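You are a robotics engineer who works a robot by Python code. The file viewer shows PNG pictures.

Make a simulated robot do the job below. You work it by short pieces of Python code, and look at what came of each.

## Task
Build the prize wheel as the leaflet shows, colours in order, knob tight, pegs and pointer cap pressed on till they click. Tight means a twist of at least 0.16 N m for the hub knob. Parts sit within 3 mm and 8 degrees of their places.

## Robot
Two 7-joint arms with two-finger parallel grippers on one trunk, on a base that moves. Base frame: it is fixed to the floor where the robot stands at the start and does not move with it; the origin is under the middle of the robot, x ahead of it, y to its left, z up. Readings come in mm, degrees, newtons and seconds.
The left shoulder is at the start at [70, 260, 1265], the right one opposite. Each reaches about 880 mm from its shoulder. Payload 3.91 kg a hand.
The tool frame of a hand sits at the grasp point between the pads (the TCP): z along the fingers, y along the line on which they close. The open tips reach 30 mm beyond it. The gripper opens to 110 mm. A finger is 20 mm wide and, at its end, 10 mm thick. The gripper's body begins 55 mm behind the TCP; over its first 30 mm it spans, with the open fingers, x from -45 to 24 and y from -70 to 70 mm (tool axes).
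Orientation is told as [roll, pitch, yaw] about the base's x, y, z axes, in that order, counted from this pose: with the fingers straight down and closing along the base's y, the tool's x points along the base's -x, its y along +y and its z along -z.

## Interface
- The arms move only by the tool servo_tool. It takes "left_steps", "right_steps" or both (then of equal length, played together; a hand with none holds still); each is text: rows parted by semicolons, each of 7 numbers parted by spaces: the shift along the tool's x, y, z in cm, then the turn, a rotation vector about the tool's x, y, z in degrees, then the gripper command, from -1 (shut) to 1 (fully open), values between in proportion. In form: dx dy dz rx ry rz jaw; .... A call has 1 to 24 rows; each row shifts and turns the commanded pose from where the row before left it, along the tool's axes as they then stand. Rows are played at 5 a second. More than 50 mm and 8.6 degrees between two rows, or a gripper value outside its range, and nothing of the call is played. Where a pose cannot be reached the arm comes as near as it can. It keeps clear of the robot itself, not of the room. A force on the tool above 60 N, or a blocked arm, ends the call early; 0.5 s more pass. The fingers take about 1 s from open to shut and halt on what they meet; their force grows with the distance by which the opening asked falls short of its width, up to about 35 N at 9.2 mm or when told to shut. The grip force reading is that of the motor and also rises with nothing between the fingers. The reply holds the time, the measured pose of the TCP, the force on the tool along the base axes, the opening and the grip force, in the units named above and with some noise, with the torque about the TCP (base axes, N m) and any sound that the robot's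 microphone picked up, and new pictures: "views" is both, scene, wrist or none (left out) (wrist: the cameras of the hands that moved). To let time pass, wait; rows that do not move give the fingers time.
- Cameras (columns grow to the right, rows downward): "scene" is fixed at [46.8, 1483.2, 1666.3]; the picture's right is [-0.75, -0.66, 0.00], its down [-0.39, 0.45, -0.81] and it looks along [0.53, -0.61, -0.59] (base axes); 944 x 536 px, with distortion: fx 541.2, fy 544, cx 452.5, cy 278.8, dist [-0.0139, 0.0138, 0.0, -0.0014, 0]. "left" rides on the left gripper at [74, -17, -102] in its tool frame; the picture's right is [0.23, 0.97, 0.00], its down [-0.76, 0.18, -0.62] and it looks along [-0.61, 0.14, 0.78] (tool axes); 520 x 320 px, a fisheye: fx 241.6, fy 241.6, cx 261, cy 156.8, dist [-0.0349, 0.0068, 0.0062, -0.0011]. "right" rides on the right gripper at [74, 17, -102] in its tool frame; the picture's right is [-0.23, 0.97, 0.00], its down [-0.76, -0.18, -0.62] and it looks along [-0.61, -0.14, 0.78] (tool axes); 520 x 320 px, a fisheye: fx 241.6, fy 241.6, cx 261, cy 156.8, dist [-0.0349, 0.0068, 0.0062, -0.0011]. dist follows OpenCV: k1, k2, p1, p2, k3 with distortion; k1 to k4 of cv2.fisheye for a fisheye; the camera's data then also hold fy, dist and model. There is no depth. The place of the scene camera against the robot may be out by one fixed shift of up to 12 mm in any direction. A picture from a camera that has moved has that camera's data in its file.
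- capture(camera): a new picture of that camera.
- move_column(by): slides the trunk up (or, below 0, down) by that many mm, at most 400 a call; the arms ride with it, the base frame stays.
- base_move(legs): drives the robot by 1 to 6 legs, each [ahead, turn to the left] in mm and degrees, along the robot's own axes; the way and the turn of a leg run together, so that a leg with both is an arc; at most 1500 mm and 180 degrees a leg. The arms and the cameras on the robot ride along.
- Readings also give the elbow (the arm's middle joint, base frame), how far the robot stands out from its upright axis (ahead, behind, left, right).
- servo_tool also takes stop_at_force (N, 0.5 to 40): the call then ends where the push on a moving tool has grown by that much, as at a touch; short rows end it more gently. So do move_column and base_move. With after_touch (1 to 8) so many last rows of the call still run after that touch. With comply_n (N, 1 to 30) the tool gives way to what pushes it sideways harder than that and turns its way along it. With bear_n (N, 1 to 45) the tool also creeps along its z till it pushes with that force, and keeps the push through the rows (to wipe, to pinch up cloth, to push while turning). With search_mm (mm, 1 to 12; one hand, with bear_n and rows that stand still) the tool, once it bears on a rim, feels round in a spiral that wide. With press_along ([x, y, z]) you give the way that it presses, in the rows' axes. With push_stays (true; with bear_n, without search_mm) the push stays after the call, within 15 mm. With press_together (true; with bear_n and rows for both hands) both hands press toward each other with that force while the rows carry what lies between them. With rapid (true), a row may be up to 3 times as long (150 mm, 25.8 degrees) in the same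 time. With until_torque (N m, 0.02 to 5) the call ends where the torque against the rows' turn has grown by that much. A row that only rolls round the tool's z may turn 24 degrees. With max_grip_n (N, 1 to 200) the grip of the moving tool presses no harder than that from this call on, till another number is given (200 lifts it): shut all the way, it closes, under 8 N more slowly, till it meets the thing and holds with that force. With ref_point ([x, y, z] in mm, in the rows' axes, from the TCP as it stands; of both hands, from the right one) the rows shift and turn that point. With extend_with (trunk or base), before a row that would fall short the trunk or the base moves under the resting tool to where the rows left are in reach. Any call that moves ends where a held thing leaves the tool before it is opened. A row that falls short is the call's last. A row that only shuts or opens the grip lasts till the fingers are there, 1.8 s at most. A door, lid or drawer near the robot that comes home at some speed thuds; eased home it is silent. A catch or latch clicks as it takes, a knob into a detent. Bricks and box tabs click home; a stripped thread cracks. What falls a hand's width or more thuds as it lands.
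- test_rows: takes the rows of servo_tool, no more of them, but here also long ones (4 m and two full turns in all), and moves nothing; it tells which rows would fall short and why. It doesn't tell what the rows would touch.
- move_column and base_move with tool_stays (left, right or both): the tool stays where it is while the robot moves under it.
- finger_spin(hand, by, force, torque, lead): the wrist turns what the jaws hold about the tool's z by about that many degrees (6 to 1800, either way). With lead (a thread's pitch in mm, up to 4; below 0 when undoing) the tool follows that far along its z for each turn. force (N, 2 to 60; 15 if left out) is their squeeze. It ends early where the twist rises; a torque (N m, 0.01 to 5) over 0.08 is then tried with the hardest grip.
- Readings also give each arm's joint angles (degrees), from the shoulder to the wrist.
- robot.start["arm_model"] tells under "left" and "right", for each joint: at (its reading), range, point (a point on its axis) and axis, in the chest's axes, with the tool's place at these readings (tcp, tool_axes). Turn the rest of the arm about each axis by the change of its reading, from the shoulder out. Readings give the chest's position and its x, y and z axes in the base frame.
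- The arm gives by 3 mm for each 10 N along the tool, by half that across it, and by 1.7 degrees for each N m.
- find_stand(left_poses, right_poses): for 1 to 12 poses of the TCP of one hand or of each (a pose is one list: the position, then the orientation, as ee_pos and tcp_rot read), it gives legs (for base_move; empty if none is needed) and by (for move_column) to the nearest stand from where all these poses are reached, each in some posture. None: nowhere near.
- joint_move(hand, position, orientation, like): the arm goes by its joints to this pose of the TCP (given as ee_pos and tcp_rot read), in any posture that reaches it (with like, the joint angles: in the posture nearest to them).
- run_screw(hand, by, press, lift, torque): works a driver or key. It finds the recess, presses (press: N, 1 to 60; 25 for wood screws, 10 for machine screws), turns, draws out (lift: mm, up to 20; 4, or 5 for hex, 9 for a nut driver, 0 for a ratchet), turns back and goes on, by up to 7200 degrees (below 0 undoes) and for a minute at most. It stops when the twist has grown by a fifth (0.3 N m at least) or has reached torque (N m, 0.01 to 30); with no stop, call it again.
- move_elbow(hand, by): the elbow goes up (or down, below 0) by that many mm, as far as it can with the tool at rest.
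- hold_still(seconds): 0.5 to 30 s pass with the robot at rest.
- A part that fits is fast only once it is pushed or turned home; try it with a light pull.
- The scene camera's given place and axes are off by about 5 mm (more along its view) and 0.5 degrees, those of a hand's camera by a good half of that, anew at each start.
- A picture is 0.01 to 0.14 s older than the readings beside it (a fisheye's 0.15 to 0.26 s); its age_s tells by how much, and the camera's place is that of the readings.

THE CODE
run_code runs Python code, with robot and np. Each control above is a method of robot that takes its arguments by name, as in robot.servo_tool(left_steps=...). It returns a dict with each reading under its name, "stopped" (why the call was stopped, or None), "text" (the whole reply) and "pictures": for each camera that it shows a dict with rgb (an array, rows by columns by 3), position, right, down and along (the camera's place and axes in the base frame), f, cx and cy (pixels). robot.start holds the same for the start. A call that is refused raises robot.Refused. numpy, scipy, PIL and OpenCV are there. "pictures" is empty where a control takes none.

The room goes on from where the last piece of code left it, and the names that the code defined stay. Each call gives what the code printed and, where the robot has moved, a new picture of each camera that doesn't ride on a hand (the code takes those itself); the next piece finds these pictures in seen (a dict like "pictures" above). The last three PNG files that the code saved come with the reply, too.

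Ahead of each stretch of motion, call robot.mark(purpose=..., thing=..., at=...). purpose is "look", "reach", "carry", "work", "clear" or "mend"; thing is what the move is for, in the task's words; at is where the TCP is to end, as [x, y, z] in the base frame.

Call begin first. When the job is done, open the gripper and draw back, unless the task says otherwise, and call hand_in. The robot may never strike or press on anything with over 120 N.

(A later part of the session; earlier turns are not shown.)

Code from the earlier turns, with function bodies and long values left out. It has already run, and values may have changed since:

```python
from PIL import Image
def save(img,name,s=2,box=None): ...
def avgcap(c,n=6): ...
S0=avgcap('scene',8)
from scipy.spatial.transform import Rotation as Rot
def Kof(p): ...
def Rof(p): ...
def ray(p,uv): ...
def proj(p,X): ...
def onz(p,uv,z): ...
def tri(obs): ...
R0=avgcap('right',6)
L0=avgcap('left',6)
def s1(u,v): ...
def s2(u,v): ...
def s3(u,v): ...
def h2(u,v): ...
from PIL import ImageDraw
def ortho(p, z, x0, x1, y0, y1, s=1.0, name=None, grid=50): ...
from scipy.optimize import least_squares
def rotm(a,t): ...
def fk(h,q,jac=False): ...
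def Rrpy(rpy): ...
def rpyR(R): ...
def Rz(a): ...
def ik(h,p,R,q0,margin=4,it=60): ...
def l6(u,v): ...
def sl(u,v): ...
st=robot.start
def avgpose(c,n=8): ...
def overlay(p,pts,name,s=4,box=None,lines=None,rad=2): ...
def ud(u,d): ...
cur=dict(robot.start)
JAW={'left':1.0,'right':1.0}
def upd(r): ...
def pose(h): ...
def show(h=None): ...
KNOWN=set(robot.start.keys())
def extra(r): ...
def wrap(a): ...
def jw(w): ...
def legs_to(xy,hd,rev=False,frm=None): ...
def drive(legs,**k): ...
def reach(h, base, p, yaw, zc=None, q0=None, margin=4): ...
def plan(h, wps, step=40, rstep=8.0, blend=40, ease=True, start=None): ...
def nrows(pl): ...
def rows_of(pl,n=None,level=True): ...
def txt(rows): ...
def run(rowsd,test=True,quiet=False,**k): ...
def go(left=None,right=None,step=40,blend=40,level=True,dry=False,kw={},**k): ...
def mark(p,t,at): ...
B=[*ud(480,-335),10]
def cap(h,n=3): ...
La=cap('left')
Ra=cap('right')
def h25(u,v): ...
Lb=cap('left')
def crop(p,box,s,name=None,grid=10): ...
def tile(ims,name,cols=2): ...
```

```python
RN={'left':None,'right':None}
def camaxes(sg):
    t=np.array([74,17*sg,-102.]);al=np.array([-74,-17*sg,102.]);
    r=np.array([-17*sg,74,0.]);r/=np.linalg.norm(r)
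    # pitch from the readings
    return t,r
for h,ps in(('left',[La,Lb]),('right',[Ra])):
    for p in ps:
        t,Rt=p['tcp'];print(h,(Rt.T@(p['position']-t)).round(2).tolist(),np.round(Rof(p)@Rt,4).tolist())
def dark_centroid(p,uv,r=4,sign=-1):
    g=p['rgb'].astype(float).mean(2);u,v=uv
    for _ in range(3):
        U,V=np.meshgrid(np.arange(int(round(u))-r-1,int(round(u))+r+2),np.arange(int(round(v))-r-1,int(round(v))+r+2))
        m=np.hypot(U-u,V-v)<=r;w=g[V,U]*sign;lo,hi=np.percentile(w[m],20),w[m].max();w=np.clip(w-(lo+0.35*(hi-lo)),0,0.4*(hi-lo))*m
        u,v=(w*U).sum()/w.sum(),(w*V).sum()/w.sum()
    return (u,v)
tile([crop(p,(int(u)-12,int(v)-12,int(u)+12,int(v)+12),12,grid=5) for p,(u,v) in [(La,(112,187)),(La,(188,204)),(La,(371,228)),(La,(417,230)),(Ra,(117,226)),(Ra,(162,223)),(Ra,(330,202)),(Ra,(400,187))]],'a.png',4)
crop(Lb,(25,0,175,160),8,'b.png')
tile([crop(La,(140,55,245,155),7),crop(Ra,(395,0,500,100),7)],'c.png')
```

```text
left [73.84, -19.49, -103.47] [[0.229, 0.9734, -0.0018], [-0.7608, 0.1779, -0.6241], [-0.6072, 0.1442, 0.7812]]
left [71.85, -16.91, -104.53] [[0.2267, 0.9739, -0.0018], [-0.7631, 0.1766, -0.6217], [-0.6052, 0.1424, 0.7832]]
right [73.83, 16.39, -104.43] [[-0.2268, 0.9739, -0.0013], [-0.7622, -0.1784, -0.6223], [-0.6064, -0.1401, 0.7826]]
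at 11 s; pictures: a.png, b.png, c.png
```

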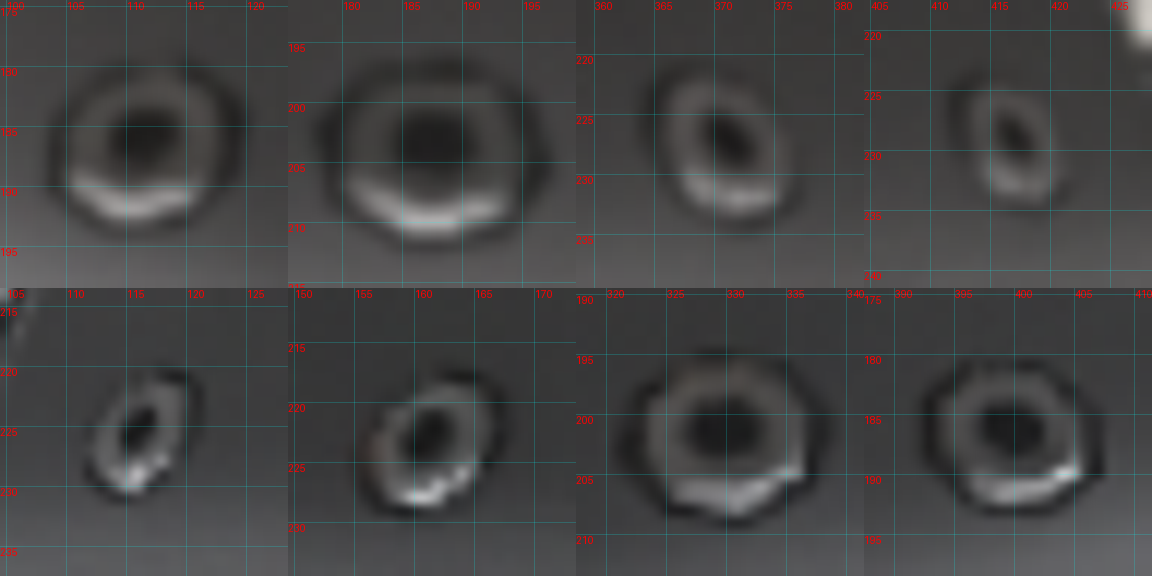

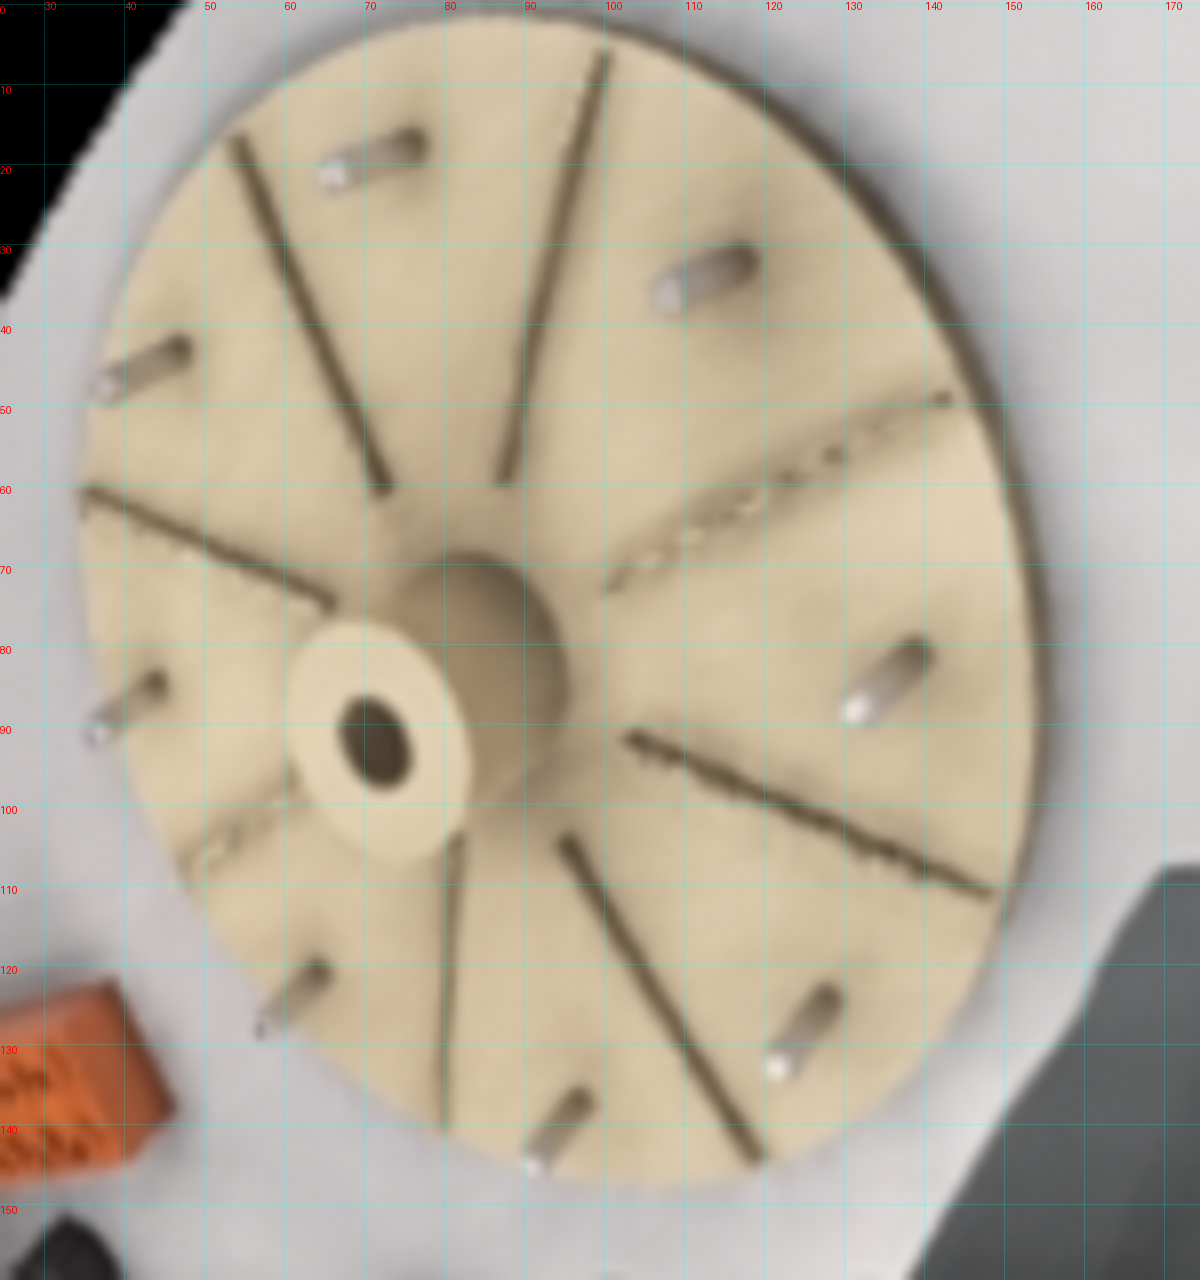

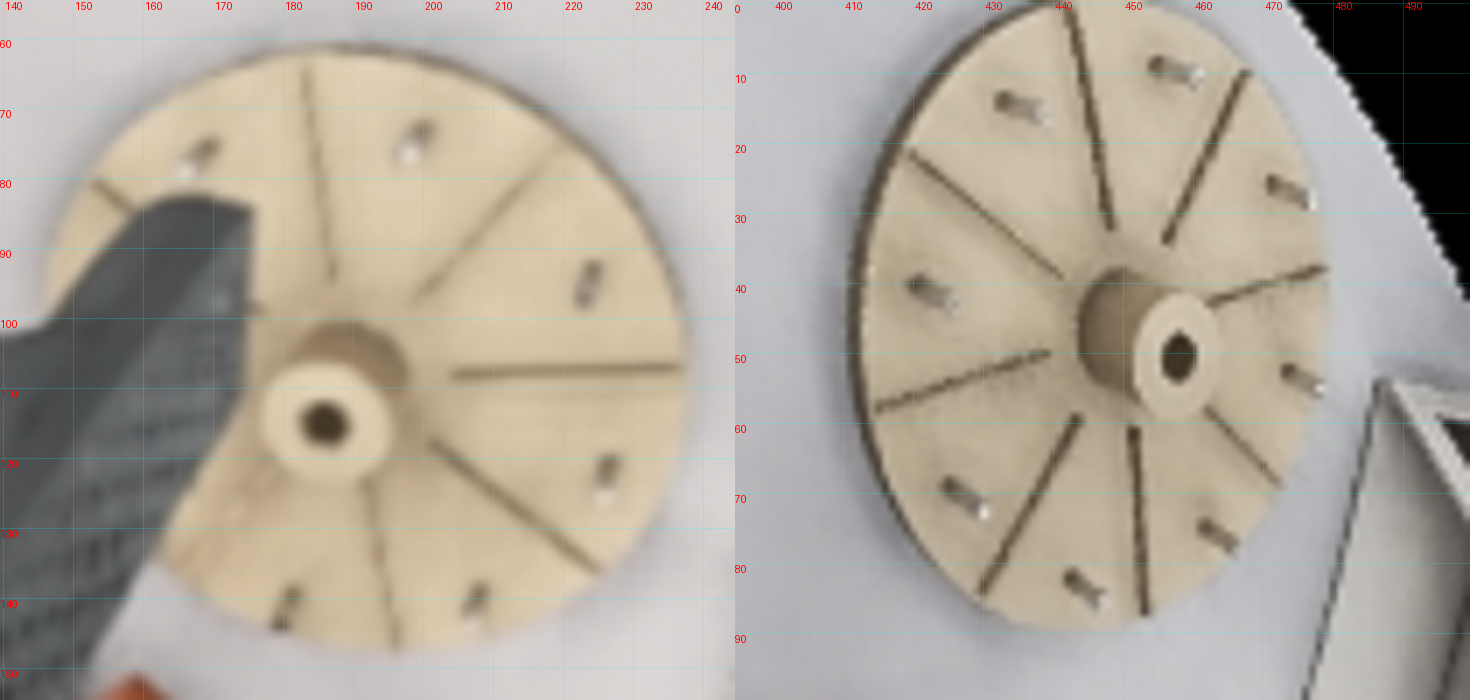

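```python
def orth(M):
    U,_,V=np.linalg.svd(M);return U@V
MN={'left':(np.array([74,-17,-102.]),orth(np.array([[0.2272,0.9738,0],[-0.7608,0.1775,-0.6235],[-0.6073,0.1417,0.7818]]))),
    'right':(np.array([74,17,-102.]),orth(np.array([[-0.2272,0.9738,0],[-0.7608,-0.1775,-0.6235],[-0.6073,-0.1417,0.7818]])))}
CAL={'left':np.zeros(6),'right':np.zeros(6)}
def camof(p,cal=None,dv=None,tcp=None):
    h=p['hand'];c=(cal or CAL)[h];t,Rt=tcp or p['tcp']
    if dv is not None: t=t+dv[:3];Rt=Rot.from_rotvec(np.radians(dv[3:])).as_matrix()@Rt
    q=dict(p);q['position']=t+Rt@(MN[h][0]+c[:3])
    A=MN[h][1]@Rot.from_rotvec(np.radians(c[3:])).as_matrix().T@Rt.T
    q['right'],q['down'],q['along']=A;return q
def toolcam(p,cal=None): return camof(p,cal,tcp=(np.zeros(3),np.eye(3)))
PADS=[(La,110,-1,1,(175.7,83.6)),(La,110,-1,-1,(174.3,111.5)),(La,110,1,1,(350.8,120.8)),(La,110,1,-1,(339.4,144.2)),
 (Lb,70.15,-1,1,(208.0,88.9)),(Lb,70.15,1,1,(323.7,113.3)),(Lb,70.15,1,-1,(312.8,138.8)),
 (Ra,110,-1,1,(175.2,123.2)),(Ra,110,-1,-1,(185.6,145.5)),(Ra,110,1,1,(343.6,88.5)),(Ra,110,1,-1,(344.9,114.8))]
SCR=[(La,-1,1,(111.5,186.3)),(La,-1,0,(187.4,203.6)),(La,1,0,(370.9,227.1)),(La,1,1,(416.9,229.0)),
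     (Ra,-1,1,(116.1,225.3)),(Ra,-1,0,(161.3,222.7)),(Ra,1,0,(329.8,201.2)),(Ra,1,1,(399.8,186.2))]
VIEWS={'La':La,'Lb':Lb,'Ra':Ra}
PINOBS=[('Lb',1,x) for x in[(66.2,21.2),(107.8,36.2),(131.3,88.2),(121.6,132.9),(91.2,145),(57.2,127.8),(36.8,91),(37.5,47.6)]]+\
[('Lb',0,x) for x in[(75.7,17.6),(116.6,32.3),(138.6,81.3),(127.6,124.6),(96.8,137.2),(64.2,121.3),(44,85),(46.5,43.3)]]+\
[('La',1,x) for x in[(166.2,79),(198.2,76),(223.2,97),(225.8,124.6),(207,143),(179.5,143.5)]]+\
[('La',0,x) for x in[(169,75.5),(199.7,73.3),(224,93),(226.5,121),(208,139),(181.3,139.5)]]+\
[('Ra',1,x) for x in[(438.3,15.5),(460.5,10.3),(477,28),(478,55),(465.5,77.7),(446.3,85.5),(430,72.5),(425,42.5)]]+\
[('Ra',0,x) for x in[(432.7,14.3),(455,9),(471.8,26),(473.7,53),(461.8,75),(442.7,82.4),(425.3,69.3),(420.4,40.5)]]
PTS=[('La','hub',dark_centroid(La,(186,115),5)),('Lb','hub',dark_centroid(Lb,(71.4,92.3),8)),('Ra','hub',dark_centroid(Ra,(457.8,50.6),5)),
     ('La','sp',dark_centroid(La,(283.3,58.1),6)),('Lb','sp',dark_centroid(Lb,(258.4,68.1),11))]
print([(a,b,np.round(c,2).tolist()) for a,b,c in PTS])
angs=[np.degrees(np.arctan2(*(onz(Lb,uv,854)[0][:2]-[710,568])[::-1]))%45 for v,t,uv in PINOBS if v=='Lb' and t==0];print(np.round(angs))
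class Par:
    def __init__(s): s.n={};s.x=[];s.sig=[]
    def add(s,k,v,sig=np.inf):
        v=np.atleast_1d(np.array(v,float));s.n[k]=slice(len(s.x),len(s.x)+len(v));s.x+=list(v);s.sig+=list(np.broadcast_to(sig,v.shape))
    def solve(s,f,loss='soft_l1'):
        x0=np.array(s.x);sg=np.array(s.sig,float);m=np.isfinite(sg)
        F=lambda x:np.r_[f({k:x[v] for k,v in s.n.items()}),((x-x0)[m]/sg[m])]
        r=least_squares(F,x0,loss=loss,f_scale=2.0)
        try: cov=np.linalg.inv(r.jac.T@r.jac);sd=np.sqrt(np.abs(np.diag(cov)))
        except Exception: sd=np.zeros(len(x0))
        s.res=r;s.sd={k:sd[v] for k,v in s.n.items()};s.v={k:r.x[v] for k,v in s.n.items()};return s.v
def handres(v,cal):
    out=[]
    for p,w,sy,sx,uv in PADS: out+=list((proj(toolcam(p,cal),[sx*v['pad'][0],sy*(w/2+v['pad'][1]),v['pad'][2]])[0]-uv)/0.5)
    for p,sy,k,uv in SCR: out+=list((proj(toolcam(p,cal),[v['scr'][0],sy*v['scr'][2+k],v['scr'][1]])[0]-uv)/0.25)
    return out
def base_par():
    P=Par()
    for h in CAL:P.add(h,np.zeros(6),[2,2,2,.25,.25,.25])
    P.add('pad',[10,0,30],[1,.5,.3]);P.add('scr',[24,-62,30,58],[5,20,20,20]);return P
P=base_par()
for k in VIEWS:P.add(k,np.zeros(6),[.4,.4,.4,.07,.07,.07])
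P.add('disc',[710,568,np.median(angs),854,76,18,883]);P.add('sp',[549,689,864])
def f(v):
    cal={h:v[h] for h in CAL};out=handres(v,cal);C={k:camof(p,cal,v[k]) for k,p in VIEWS.items()};d=v['disc']
    a=np.radians(d[2]+45*np.arange(8))
    for k,t,uv in PINOBS:
        e=proj(C[k],np.c_[d[0]+d[4]*np.cos(a),d[1]+d[4]*np.sin(a),np.full(8,d[3]+t*d[5])])-uv;out+=list(e[np.argmin((e**2).sum(1))]/0.6)
    for k,n,uv in PTS: out+=list((proj(C[k],[d[0],d[1],d[6]] if n=='hub' else v[n])[0]-uv)/0.25)
    return np.array(out)
v=P.solve(f);np.set_printoptions(precision=2)
for k in v:print(k,v[k],P.sd[k])
print(np.round(f(v),1))
```

```text
[('La', 'hub', [185.97, 115.11]), ('Lb', 'hub', [71.51, 92.43]), ('Ra', 'hub', [457.92, 50.59]), ('La', 'sp', [283.3, 58.15]), ('Lb', 'sp', [258.39, 68.08])]
[ 5.  3. 45. 42. 42. 44.  2.  5.]
left [-5.52 -1.01  2.67 -0.04 -0.2  -0.19] [0.58 0.3  0.93 0.08 0.12 0.09]
right [-1.1   0.99 -2.13  0.02 -0.06 -0.2 ] [0.6  0.3  0.96 0.08 0.14 0.09]
pad [ 9.68  0.7  29.99] [0.13 0.35 0.3 ]
scr [ 22.98 -63.96  25.08  45.7 ] [0.53 0.82 0.29 0.51]
La [-0.08  0.19  0.04  0.04  0.    0.02] [0.37 0.37 0.39 0.07 0.06 0.07]
Lb [ 0.05 -0.23 -0.06 -0.    0.01 -0.01] [0.36 0.38 0.38 0.07 0.07 0.06]
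Ra [ 0.03  0.03  0.03  0.01 -0.01 -0.01] [0.38 0.39 0.39 0.06 0.07 0.07]
disc [712.85 570.38  46.07 857.13  77.13  16.05 882.38] [1.02 0.61 0.15 1.6  0.28 0.44 1.54]
sp [551.89 689.76 871.15] [ 2.18  2.54 10.75]
[ 0.6  0.2 -0.1  0.2 -0.1  0.5 -0.2  0.5  0.2 -0.2 -0.4  0.8  0.5 -0.6 -0.  -0.6  0.6 -0.  -0.  -0.4  0.4  0.3 -0.5 -0.   0.2  0.6  0.2 -0.2 -0.4
 -0.8 -0.1 -0.2 -0.   1.   0.2  0.  -0.5 -0.5 -0.2 -0.3 -0.  -0.3  0.8 -0.5  0.4 -0.8 -0.3 -0.3  1.  -0.1 -0.6 -0.4  0.5  0.2 -0.2  0.7 -0.6  0.3
 -0.2  0.7  0.1  0.4  0.2  0.5  0.3 -0.2  0.3  0.4  0.5  0.3  0.1 -0.7 -0.8  0.1  0.1 -0.1 -0.2  1.3 -0.1  0.8 -0.1  0.4  0.4  0.   0.2 -0.4  0.8
  0.5  0.4  0.1  0.6 -0.1  0.3 -0.3  0.2  0.1 -0.2  0.2 -0.6 -0.   0.8  0.7  1.4  0.8  1.   0.3 -0.4 -0.4  0.8  0.1  0.6 -0.4 -0.2 -0.  -0.8  0.1
 -0.4 -0.3 -0.1  0.2 -0.5 -0.  -0.2 -0.2  0.2 -0.3 -0.1 -0.1 -1.  -0.7 -0.5 -0.1  0.1 -0.3 -0.1  0.1]
at 11 s; pictures: none, as the robot has not moved
```

```python
from scipy.ndimage import map_coordinates,gaussian_filter
CAL={h:v[h].copy() for h in CAL};DISC0=v['disc'].copy()
def circ(c,r,a0=0,a1=360,n=48):
    a=np.radians(np.linspace(a0,a1,n));return np.c_[c[0]+r*np.cos(a),c[1]+r*np.sin(a),np.full(n,c[2])]
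def find_edges(p,L,rng=4,minG=6,pol=0,col=None):
    uv=proj(p,L);t=np.gradient(uv,axis=0);t/=np.linalg.norm(t,axis=1,keepdims=True)+1e-9;nrm=np.c_[t[:,1],-t[:,0]]
    s=np.arange(-rng-.5,rng+.51,0.25);P=uv[:,None,:]+s[None,:,None]*nrm[:,None,:]
    if '_g' not in p or p.get('_gid')!=id(p['rgb']): p['_g']=gaussian_filter(p['rgb'].astype(float),(0.5,0.5,0));p['_gid']=id(p['rgb'])
    I=np.stack([map_coordinates(p['_g'][:,:,c],[P[...,1],P[...,0]],order=1,mode='nearest') for c in range(3)],-1)
    D=I[:,4:]-I[:,:-4];sm=s[2:-2]
    G=np.linalg.norm(D,axis=2)/1.732 if col is None else np.abs(D@np.array(col,float))
    Gw=G*np.exp(-0.5*(sm/(rng*1.0))**2)
    k=Gw.argmax(1);off=np.zeros(len(uv));ok=np.zeros(len(uv),bool)
    for i,j in enumerate(k):
        lo,hi=max(0,j-6),min(len(sm),j+7);g=G[i,lo:hi];w=np.clip(g-0.6*g.max(),0,None)
        off[i]=(w*sm[lo:hi]).sum()/(w.sum()+1e-9);ok[i]=g.max()>minG and 0<j<len(sm)-1
    H,W=p['rgb'].shape[:2];ok&=(uv[:,0]>2)&(uv[:,0]<W-3)&(uv[:,1]>2)&(uv[:,1]<H-3)
    if 'mask' in p:
        e=(uv+off[:,None]*nrm).round().astype(int);ok&=p['mask'][e[:,1].clip(0,H-1),e[:,0].clip(0,W-1)]
    return uv+off[:,None]*nrm,nrm,ok
def edgefit(model,x0,sig=None,rngs=(5,3,2,1.5),minG=6,verbose=True,col=None):
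    # model(x) -> list of (picture, polyline)
    x=np.array(x0,float);x00=x.copy();sig=np.full(len(x),50.) if sig is None else np.array(sig,float)
    for rng in rngs:
        E=[find_edges(p,L,rng,minG,col=col) for p,L in model(x)]
        def F(x): return np.concatenate([(((proj(p,L)-e)*n).sum(1))[ok]/0.5 for (p,L),(e,n,ok) in zip(model(x),E)]+[(x-x00)/sig])
        r=least_squares(F,x,loss='cauchy',f_scale=1.0);x=r.x
    res=F(x)[:-len(x)]*0.5
    if verbose: print('fit',x,'n',len(res),'med|res| %.2f px'%np.median(np.abs(res)))
    return x
def viewfit(pl,name=None,s=6,pad=12,size=None):
    ims=[];groups={}
    for p,L in pl: groups.setdefault(id(p),(p,[]))[1].append(L)
    for p,Ls in groups.values():
        uv=np.vstack([proj(p,L) for L in Ls]);H,W=p['rgb'].shape[:2]
        box=(int(max(0,uv[:,0].min()-pad)),int(max(0,uv[:,1].min()-pad)),int(min(W,uv[:,0].max()+pad)),int(min(H,uv[:,1].max()+pad)))
        ss=s if size is None else size/max(box[2]-box[0],box[3]-box[1])
        ims.append(overlay(p,None,None,ss,box,Ls))
    if name: tile(ims,name,min(len(ims),2))
    return ims
cLa,cLb,cRa,cR0=camof(La),camof(Lb),camof(Ra),None
R0['hand']='right';R0['tcp']=(np.array(st['right_ee_pos']),Rrpy(st['right_tcp_rot']));L0['hand']='left';L0['tcp']=(np.array(st['left_ee_pos']),Rrpy(st['left_tcp_rot']))
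cR0,cL0=camof(R0),camof(L0)
m=lambda x:[(c,circ(x[:3],r)) for c in(cLa,cLb) for r in x[3:5]]
x=edgefit(m,[551,689.5,867,20,7]);SP=x
viewfit(m(x),'a.png',size=500)
print(onz(cLb,PTS[-1][2],867))
tile([crop(Ra,(25,50,95,105),10),crop(R0,(335,125,425,175),8)],'b.png')
```

```text
fit [551.36 689.11 873.86  19.04   6.79] n 192 med|res| 0.19 px
[[552.65 691.03 867.  ]]
at 11 s; pictures: a.png, b.png
```

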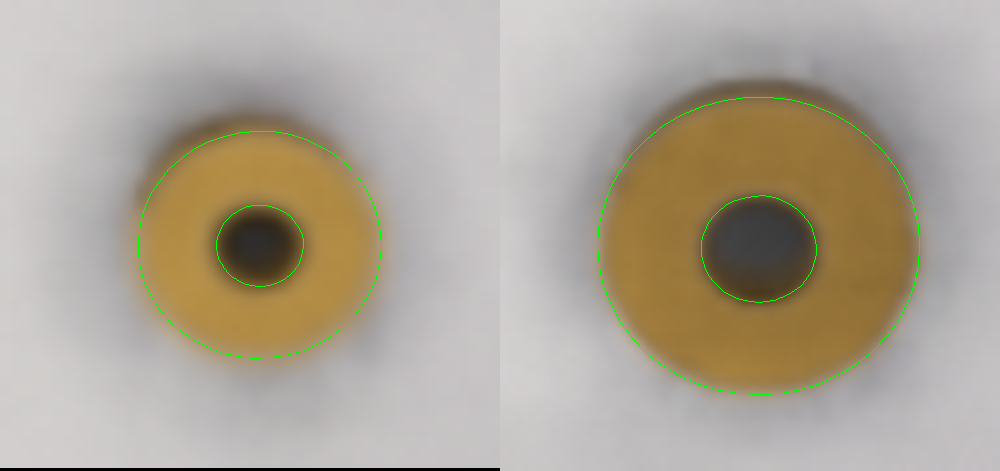

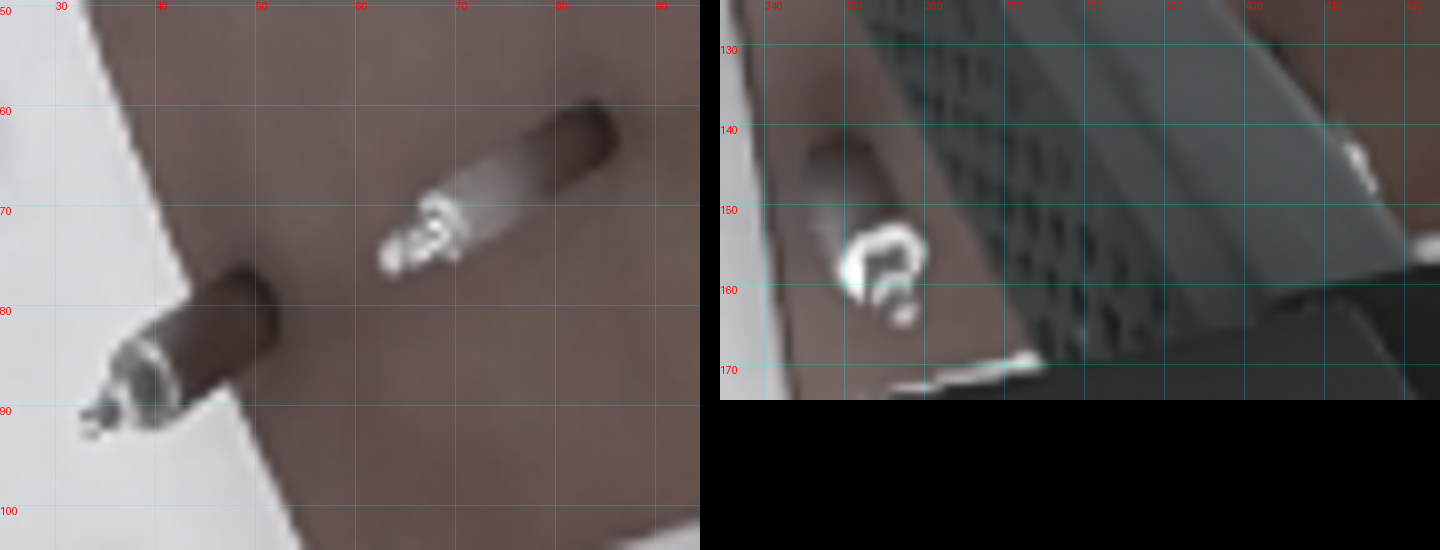

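```python
mark('reach','spacer',[552,690.5,886])
go(left=[([552,690.5,930],40,jw(62)),([552,690.5,887],40,jw(58))],step=30)
Lc=cap('left');cLc=camof(Lc)
m=lambda x:[(c,circ(x[:3],r)) for c in(cLa,cLb) for r in x[3:5]]+[(cLc,circ(x[:3],x[3],-20,100)),(cLc,circ(x[:3],x[4]))]
x=edgefit(m,[552,690.5,867,20,7])
viewfit(m(x),'a.png',size=500);save(Lc['rgb'],'l.png',2.5)
```

```text
> left joints allow a turn about the tool's z of: [30.0, -310.0]
left p [551.9, 691.9, 886.1] rot [-0.3, 0.0, 40.0] F [0.5, 0.7, 0.3] T [0.01, 0.0, -0.01] w 58.4 0.0 q [92, 16, -120, 118, -62, -12, -141]
  t 12.2 base [182.3, 485.7, 10.4] chest z 1266.1 stopped None
fit [553.96 692.09 861.34  19.8    7.11] n 286 med|res| 0.24 px
at 12 s; pictures: scene, a.png, l.png
```

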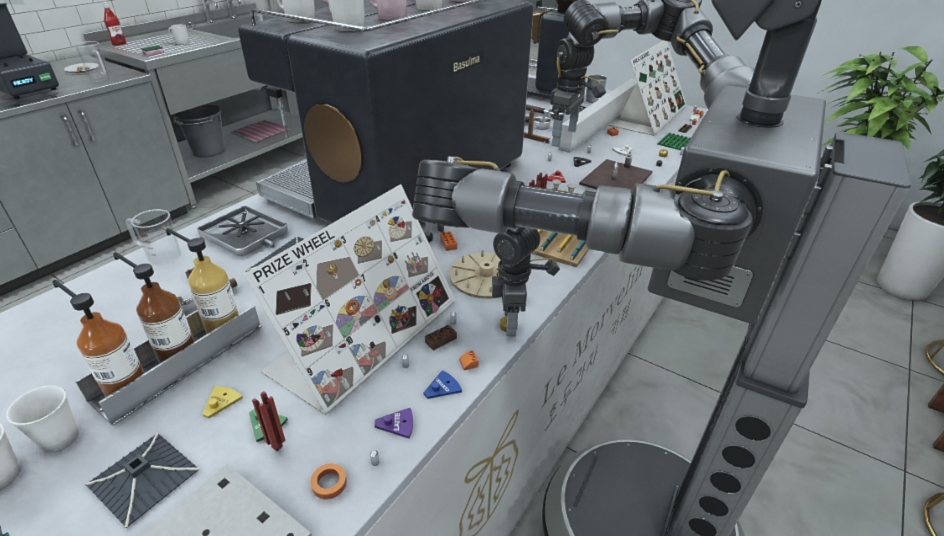

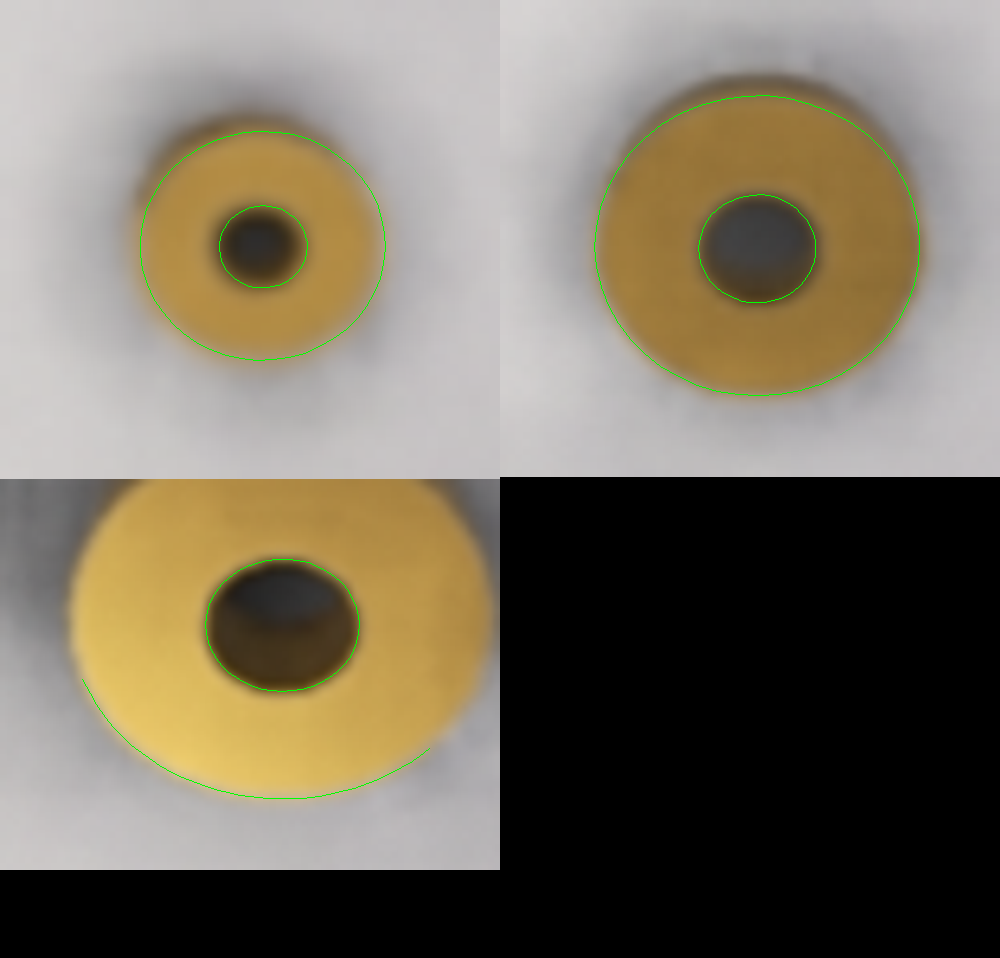

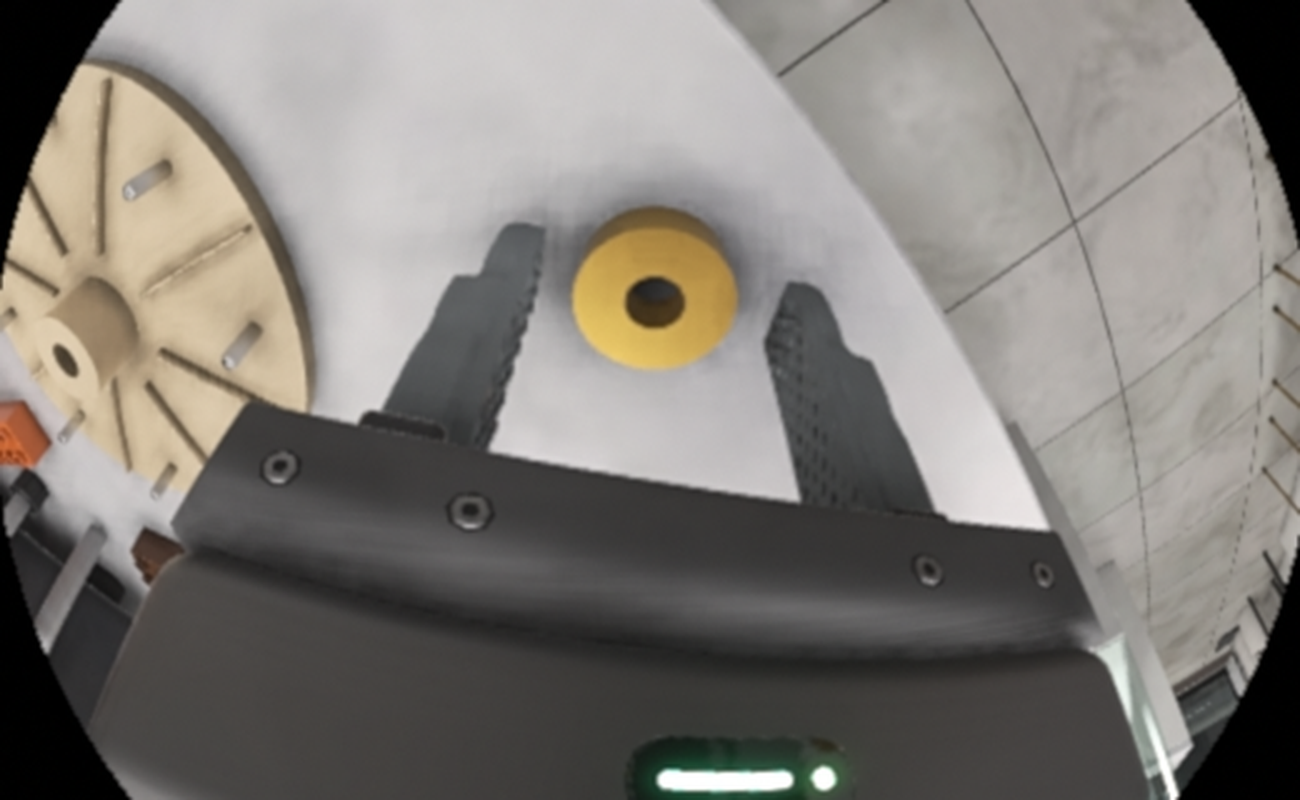

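```python
crop(Lc,(0,50,130,210),8,'b.png')
m=lambda x:[(cLc,circ(x[:3],20,-70,130)),(cLc,circ(x[:3],x[3])),(cLc,circ([x[0],x[1],x[2]-x[4]],20,180,280)),(cLc,circ([x[0],x[1],x[2]-x[4]],x[3],10,100))]
x=edgefit(m,[554,692,861,7,12]);viewfit(m(x),'a.png',size=700)
print(cur['left_elbow'])
```

```text
fit [555.16 693.52 858.41   7.26  14.03] n 145 med|res| 0.08 px
[554.1, 897.2, 1265.3]
at 12 s; pictures: b.png, a.png
```

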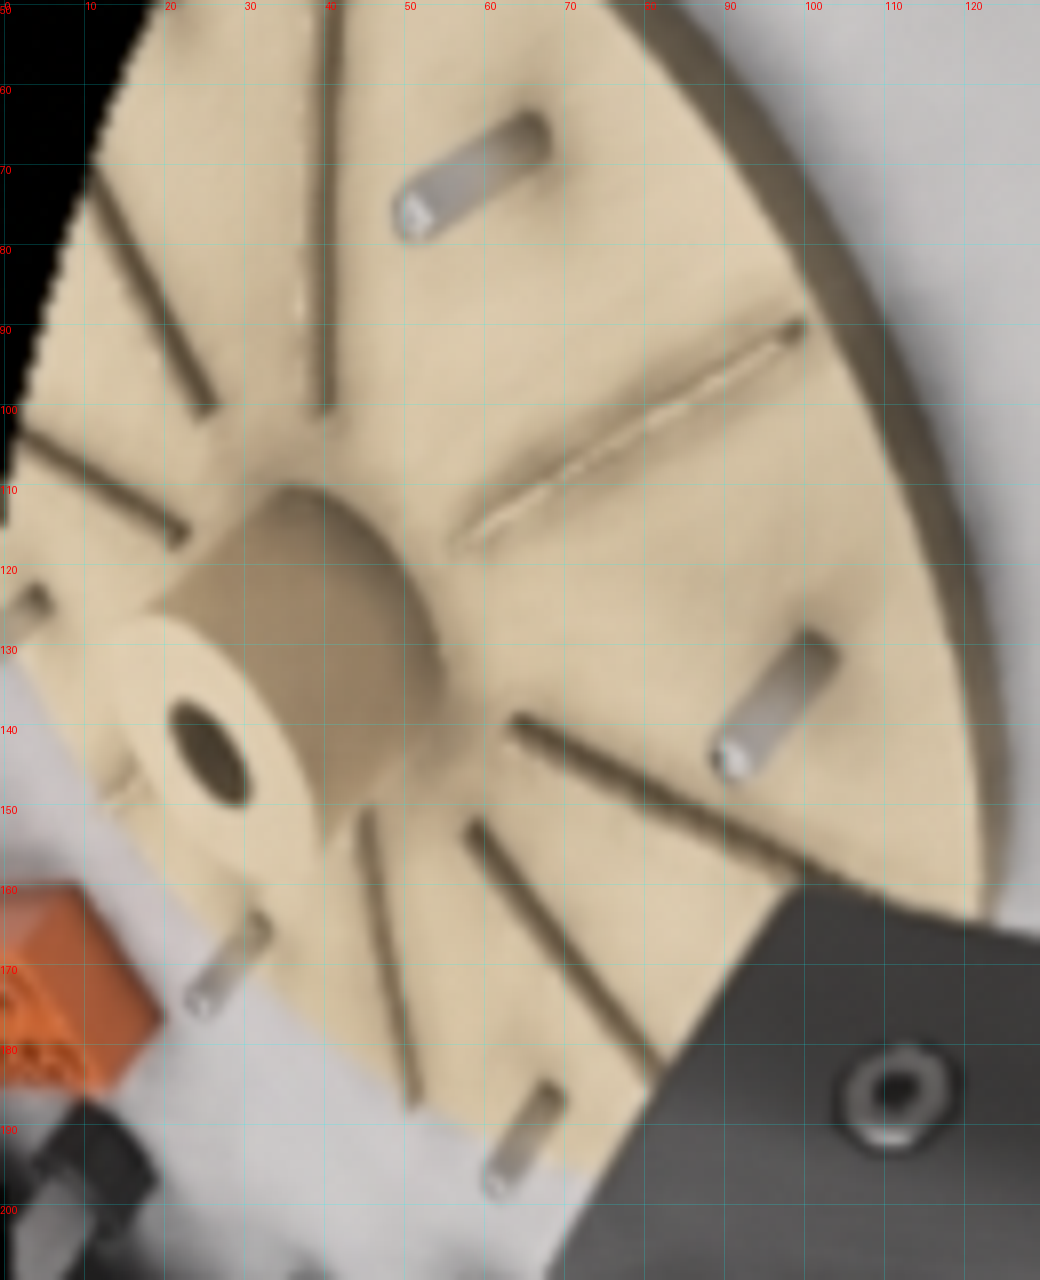

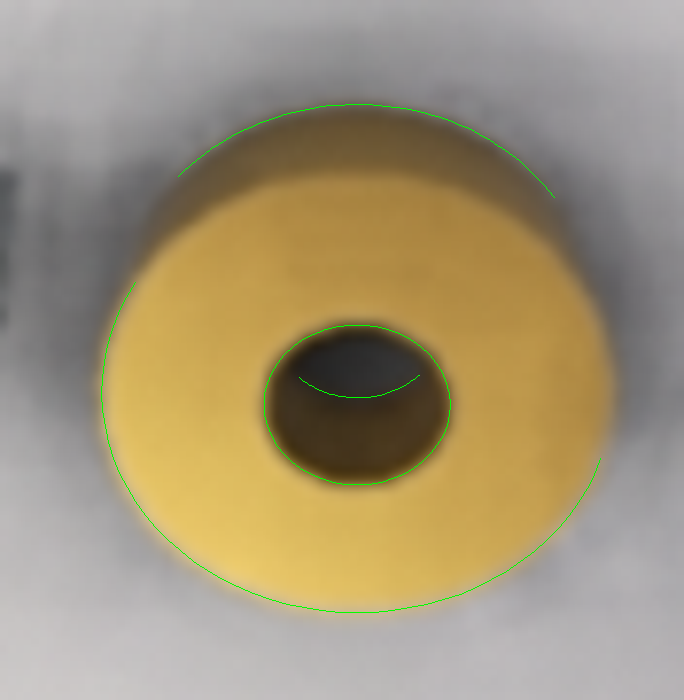

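```python
VIEWS['Lc']=Lc
PINOBS+=[('Lc',1,x) for x in[(51.3,76.3),(91.2,144.6),(61.7,197),(24.7,174.6)]]+[('Lc',0,x) for x in[(65.2,66.3),(101.2,131.3),(67.7,187.2),(31.8,165.8),(3.5,125)]]
PTS+=[('Lc','hub',(25.7,143.8)),('Lc','sp',tuple(proj(cLc,x[:3])[0]))]
def solveBA():
    P=base_par()
    for k in VIEWS:P.add(k,np.zeros(6),[.4,.4,.4,.07,.07,.07])
    P.add('disc',DISC0);P.add('sp',[552,690,862])
    v=P.solve(f)
    for k in v:print(k,v[k],P.sd[k])
    return v
v=solveBA();CAL={h:v[h].copy() for h in CAL};DISC0=v['disc'].copy()
cLa,cLb,cLc,cRa=[camof(VIEWS[k],None,v[k]) for k in('La','Lb','Lc','Ra')]
d=DISC0
m=lambda x:[(cLc,circ([d[0],d[1],x[0]],x[2],110,190)),(cLc,circ([d[0],d[1],x[1]],x[2],110,190)),(cLb,circ([d[0],d[1],x[0]],x[2],-60,330)),(cLb,circ([d[0],d[1],x[1]],x[2],120,200)),(cRa,circ([d[0],d[1],x[0]],x[2],-100,150)),(cRa,circ([d[0],d[1],x[1]],x[2],220,290))]
x=edgefit(m,[d[3],d[3]-6,96],rngs=(2,1.5,1.2));viewfit(m(x),'a.png',size=600)
```

```text
left [-5.31 -1.31  3.14 -0.14 -0.36 -0.28] [0.55 0.29 0.9  0.08 0.11 0.09]
right [-0.87  1.33 -1.66  0.12 -0.23 -0.09] [0.58 0.3  0.92 0.08 0.13 0.09]
pad [ 9.67  0.62 29.98] [0.13 0.34 0.3 ]
scr [ 22.79 -63.4   25.29  46.04] [0.51 0.79 0.28 0.49]
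La [-0.19  0.42 -0.04  0.08  0.03  0.03] [0.38 0.41 0.39 0.07 0.07 0.07]
Lb [ 0.47  0.24 -0.82  0.05  0.03  0.06] [0.36 0.34 0.51 0.07 0.07 0.07]
Ra [ 0.15 -0.11 -0.05 -0.02 -0.03 -0.03] [0.39 0.4  0.39 0.06 0.07 0.07]
Lc [-0.42 -0.63  1.17 -0.02 -0.04 -0.08] [0.38 0.4  0.6  0.07 0.07 0.08]
disc [715.02 571.46  46.13 854.35  77.66  16.01 879.59] [0.91 0.57 0.13 1.46 0.26 0.33 1.41]
sp [554.95 693.31 858.78] [0.69 0.81 2.11]
fit [853.2  845.31  94.74] n 261 med|res| 0.16 px
at 12 s; pictures: a.png
```

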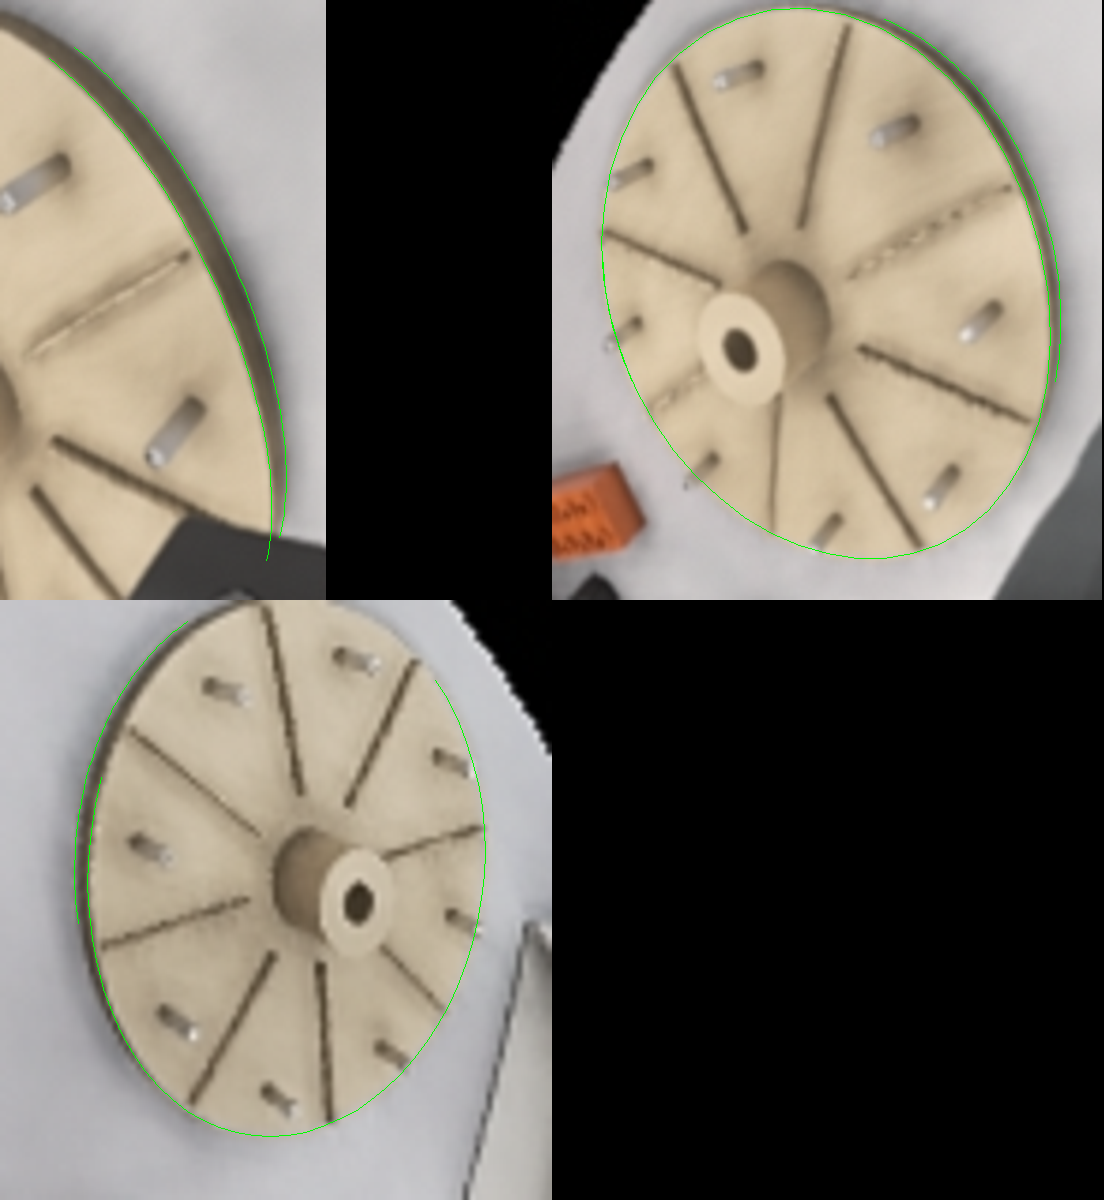

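```python
ZT=845.3
def grip(h,w=None,**k):
    j=-1.0 if w is None else jw(w)
    return run({h:[np.r_[np.zeros(6),j]]},test=False,**k)
pl=plan('left',[([555,693.3,878.5],40,jw(52))],step=10)
rows=rows_of(pl,2)+[np.r_[np.zeros(6),-1]]
run({'left':rows})
Ld=cap('left');save(Ld['rgb'],'l.png',2.5)
print(reach('right',cur['robot x, y, heading'],[715,571,900],70))
```

```text
> left joints allow a turn about the tool's z of: [30.0, -310.0]
left p [555.2, 692.9, 880.1] rot [0.2, 0.0, 39.8] F [-1.6, -0.3, 0.8] T [0.01, -0.01, -0.01] w 37.8 34.6 q [92, 15, -120, 117, -62, -12, -142]
  t 14.2 base [182.3, 485.7, 10.4] chest z 1266.1 stopped None
(True, 531, [539.0, -12.0, -366.0], 'j7=109', [91, -4, -116, 74, -65, 8, 169])
at 14 s; pictures: scene, l.png
```

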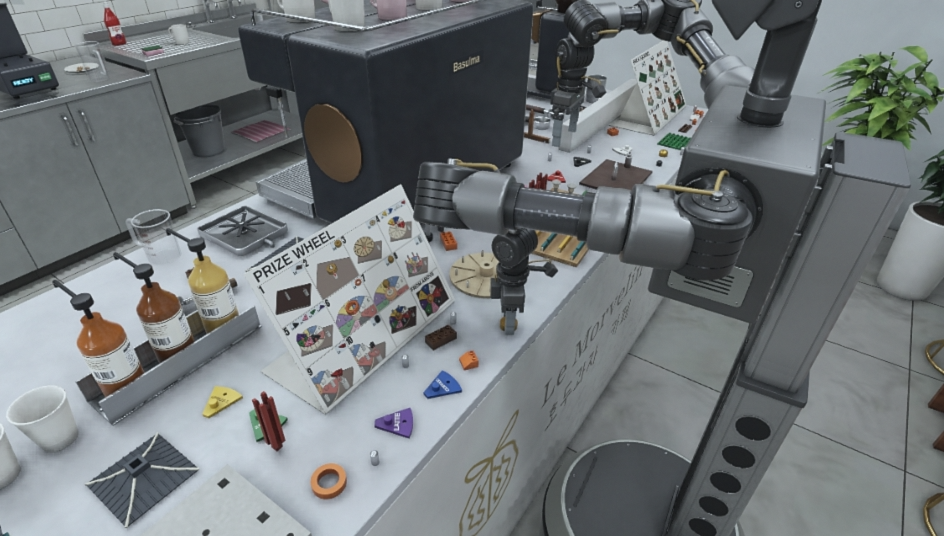

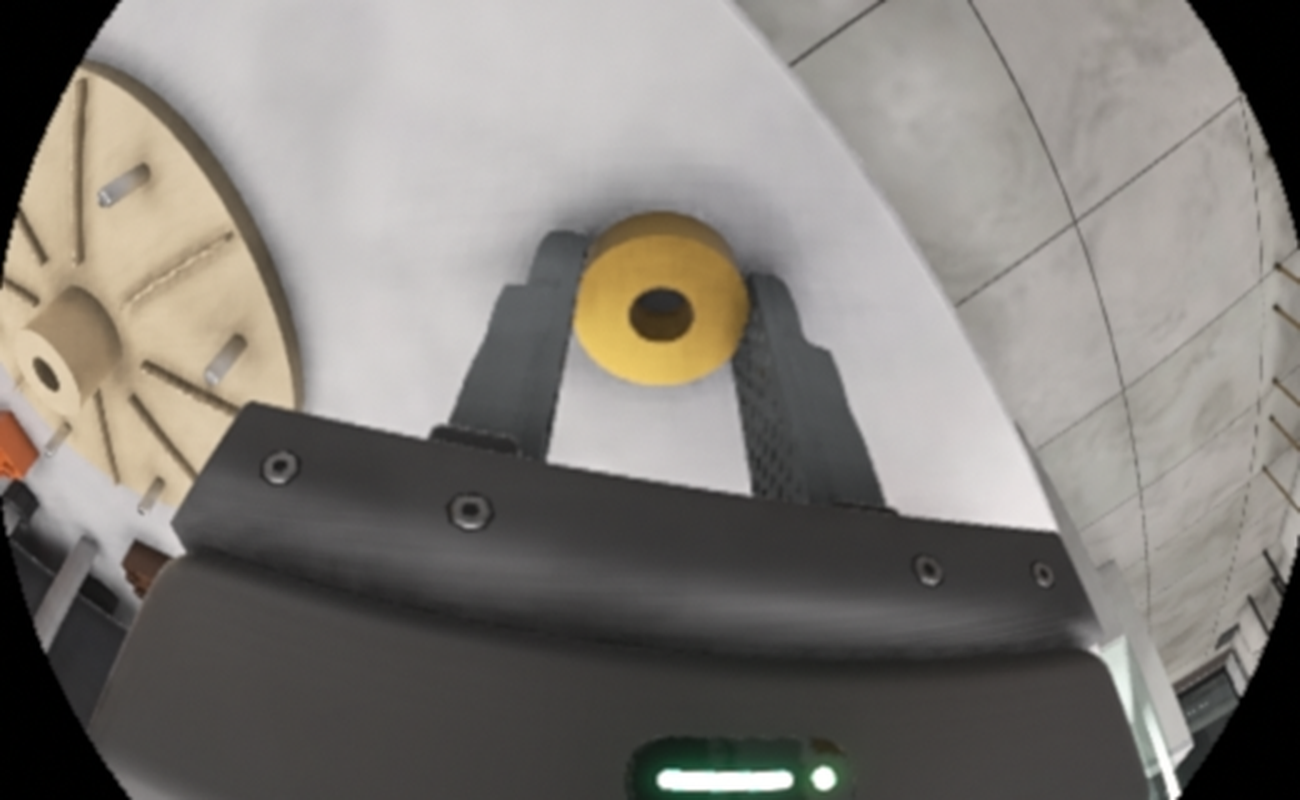

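```python
EST={}
def est_reset(h,vp=0.7**2,vr=0.15**2):
    EST[h]=[np.array(cur[h+'_ee_pos'],float),Rrpy(cur[h+'_tcp_rot']),vp,vr]
def est_pred(h,rows):
    p,R,vp,vr=EST[h];p0=p.copy();ang=0
    for r in rows:
        p=p+R@(np.array(r[:3])*10);R=R@Rot.from_rotvec(np.radians(r[3:6])).as_matrix();ang+=np.linalg.norm(r[3:6])
    d=np.linalg.norm(p-p0)
    EST[h]=[p,R,vp+(d*np.radians(np.sqrt(vr)))**2+(0.001*d)**2+0.1**2,vr+0.02**2+(d*0.0002)**2+(ang*0.001)**2]
INN=[]
def est_upd(h,say=True):
    p,R,vp,vr=EST[h];e=np.array(cur[h+'_ee_pos'])-p;er=np.degrees(Rot.from_matrix(Rrpy(cur[h+'_tcp_rot'])@R.T).as_rotvec())
    INN.append(np.r_[e,er])
    if say: print('  innov',h,e.round(1),er.round(2))
    if np.abs(e).max()>3.5*np.sqrt(vp+.49) or np.abs(er).max()>4*np.sqrt(vr+.15**2): est_reset(h);print('  (estimate reset)',h);return
    k=vp/(vp+.49);kr=vr/(vr+.15**2)
    EST[h]=[p+k*e,Rot.from_rotvec(np.radians(er*kr)).as_matrix()@R,vp*(1-k),vr*(1-kr)]
def pose(h): return EST[h][0].copy(),EST[h][1].copy()
for h in CAL: est_reset(h)
EST['left']=[np.array([555.0,692.7,879.5]),Rrpy([0,0,39.9]),.35**2,.08**2]
FREE=('views','max_grip_n','ref_point')
def run(rowsd,test=True,quiet=False,**k):
    n=len(next(iter(rowsd.values())))
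    m=int(np.ceil(n/24));c=int(np.ceil(n/m))
    for i in range(0,n,c):
        part={h:rr[i:i+c] for h,rr in rowsd.items()}
        if test:
            t=robot.test_rows(**{h+'_steps':txt(r) for h,r in part.items()})
            if 'every row is in reach' not in t['text']: print('TEST:',t['text']);raise RuntimeError('not reachable')
        r=upd(robot.servo_tool(views='none',**{h+'_steps':txt(rr) for h,rr in part.items()},**k));extra(r)
        for h in EST:
            if h in part:
                JAW[h]=float(part[h][-1][6])
                if r['stopped'] or 'bear_n' in k or 'comply_n' in k: est_reset(h);continue
                est_pred(h,part[h])
            est_upd(h,h in part)
        if r['stopped']: break
    if not quiet: show(list(rowsd)[0] if len(rowsd)==1 else None)
    return r
def extra(r):
    for l in r['text'].split('\n'):
        if l.split(':')[0] not in KNOWN and 'joints allow' not in l: print('  >',l)
def drive(legs,**k):
    b0=np.array(cur['robot x, y, heading'],float)
    r=upd(robot.base_move(legs=[[float(a),float(b)] for a,b in legs],**k));extra(r)
    b1=np.array(cur['robot x, y, heading'],float);Rb=Rz(b1[2]-b0[2])
    for h in EST:
        p,R,vp,vr=EST[h];p=Rb@(p-[b0[0],b0[1],0])+[b1[0],b1[1],0]
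        EST[h]=[p,Rb@R,vp+2.0**2,vr+.1**2];est_upd(h)
    show();return r
def cap(h,n=3):
    p=avgcap(h,n);p['tcp']=pose(h);p['hand']=h;p['w']=cur[h+'_grip_width'];p['base']=list(cur['robot x, y, heading']);p['rawpos']=p['position'];p['rawR']=Rof(p)
    return camof(p)
def rb(x,y,z,b=None):
    b=b or cur['robot x, y, heading'];return Rz(b[2])@np.array([x,y,z],float)+[b[0],b[1],0]
mark('reach','wheel disc',[715,571.5,890])
pL=rb(420,330,1060);print(pL)
go(left=[([555,693,960],40,-1),(pL,50,-1)],right=[([715,480,1090],55,jw(80)),([715,571.5,985],70,jw(60))],blend=70)
Rb_=cap('right');Le=cap('left');save(Rb_['rgb'],'r.png',2.5);save(Le['rgb'],'l.png',2.5)
```

```text
[ 535.83  886.1  1060.  ]
  innov left [ 0.7 -0.1  1.2] [ 0.35  0.1  -0.1 ]
  innov right [-1.6  0.5  0. ] [ 0.13  0.06 -0.3 ]
left p [536.5, 886.0, 1061.2] rot [0.3, -0.2, 49.9] F [0.1, 0.0, -1.1] T [-0.03, 0.01, 0.01] w 37.8 35.1 q [120, 49, -120, 128, -74, 11, -154]
right p [713.4, 572.0, 985.0] rot [0.1, -0.1, 69.7] F [-0.3, -0.3, -0.1] T [0.04, 0.01, 0.01] w 59.9 0.0 q [105, -4, -121, 82, -60, 19, 118]
  t 17.6 base [182.3, 485.7, 10.4] chest z 1265.2 stopped None
at 18 s; pictures: scene, r.png, l.png
```

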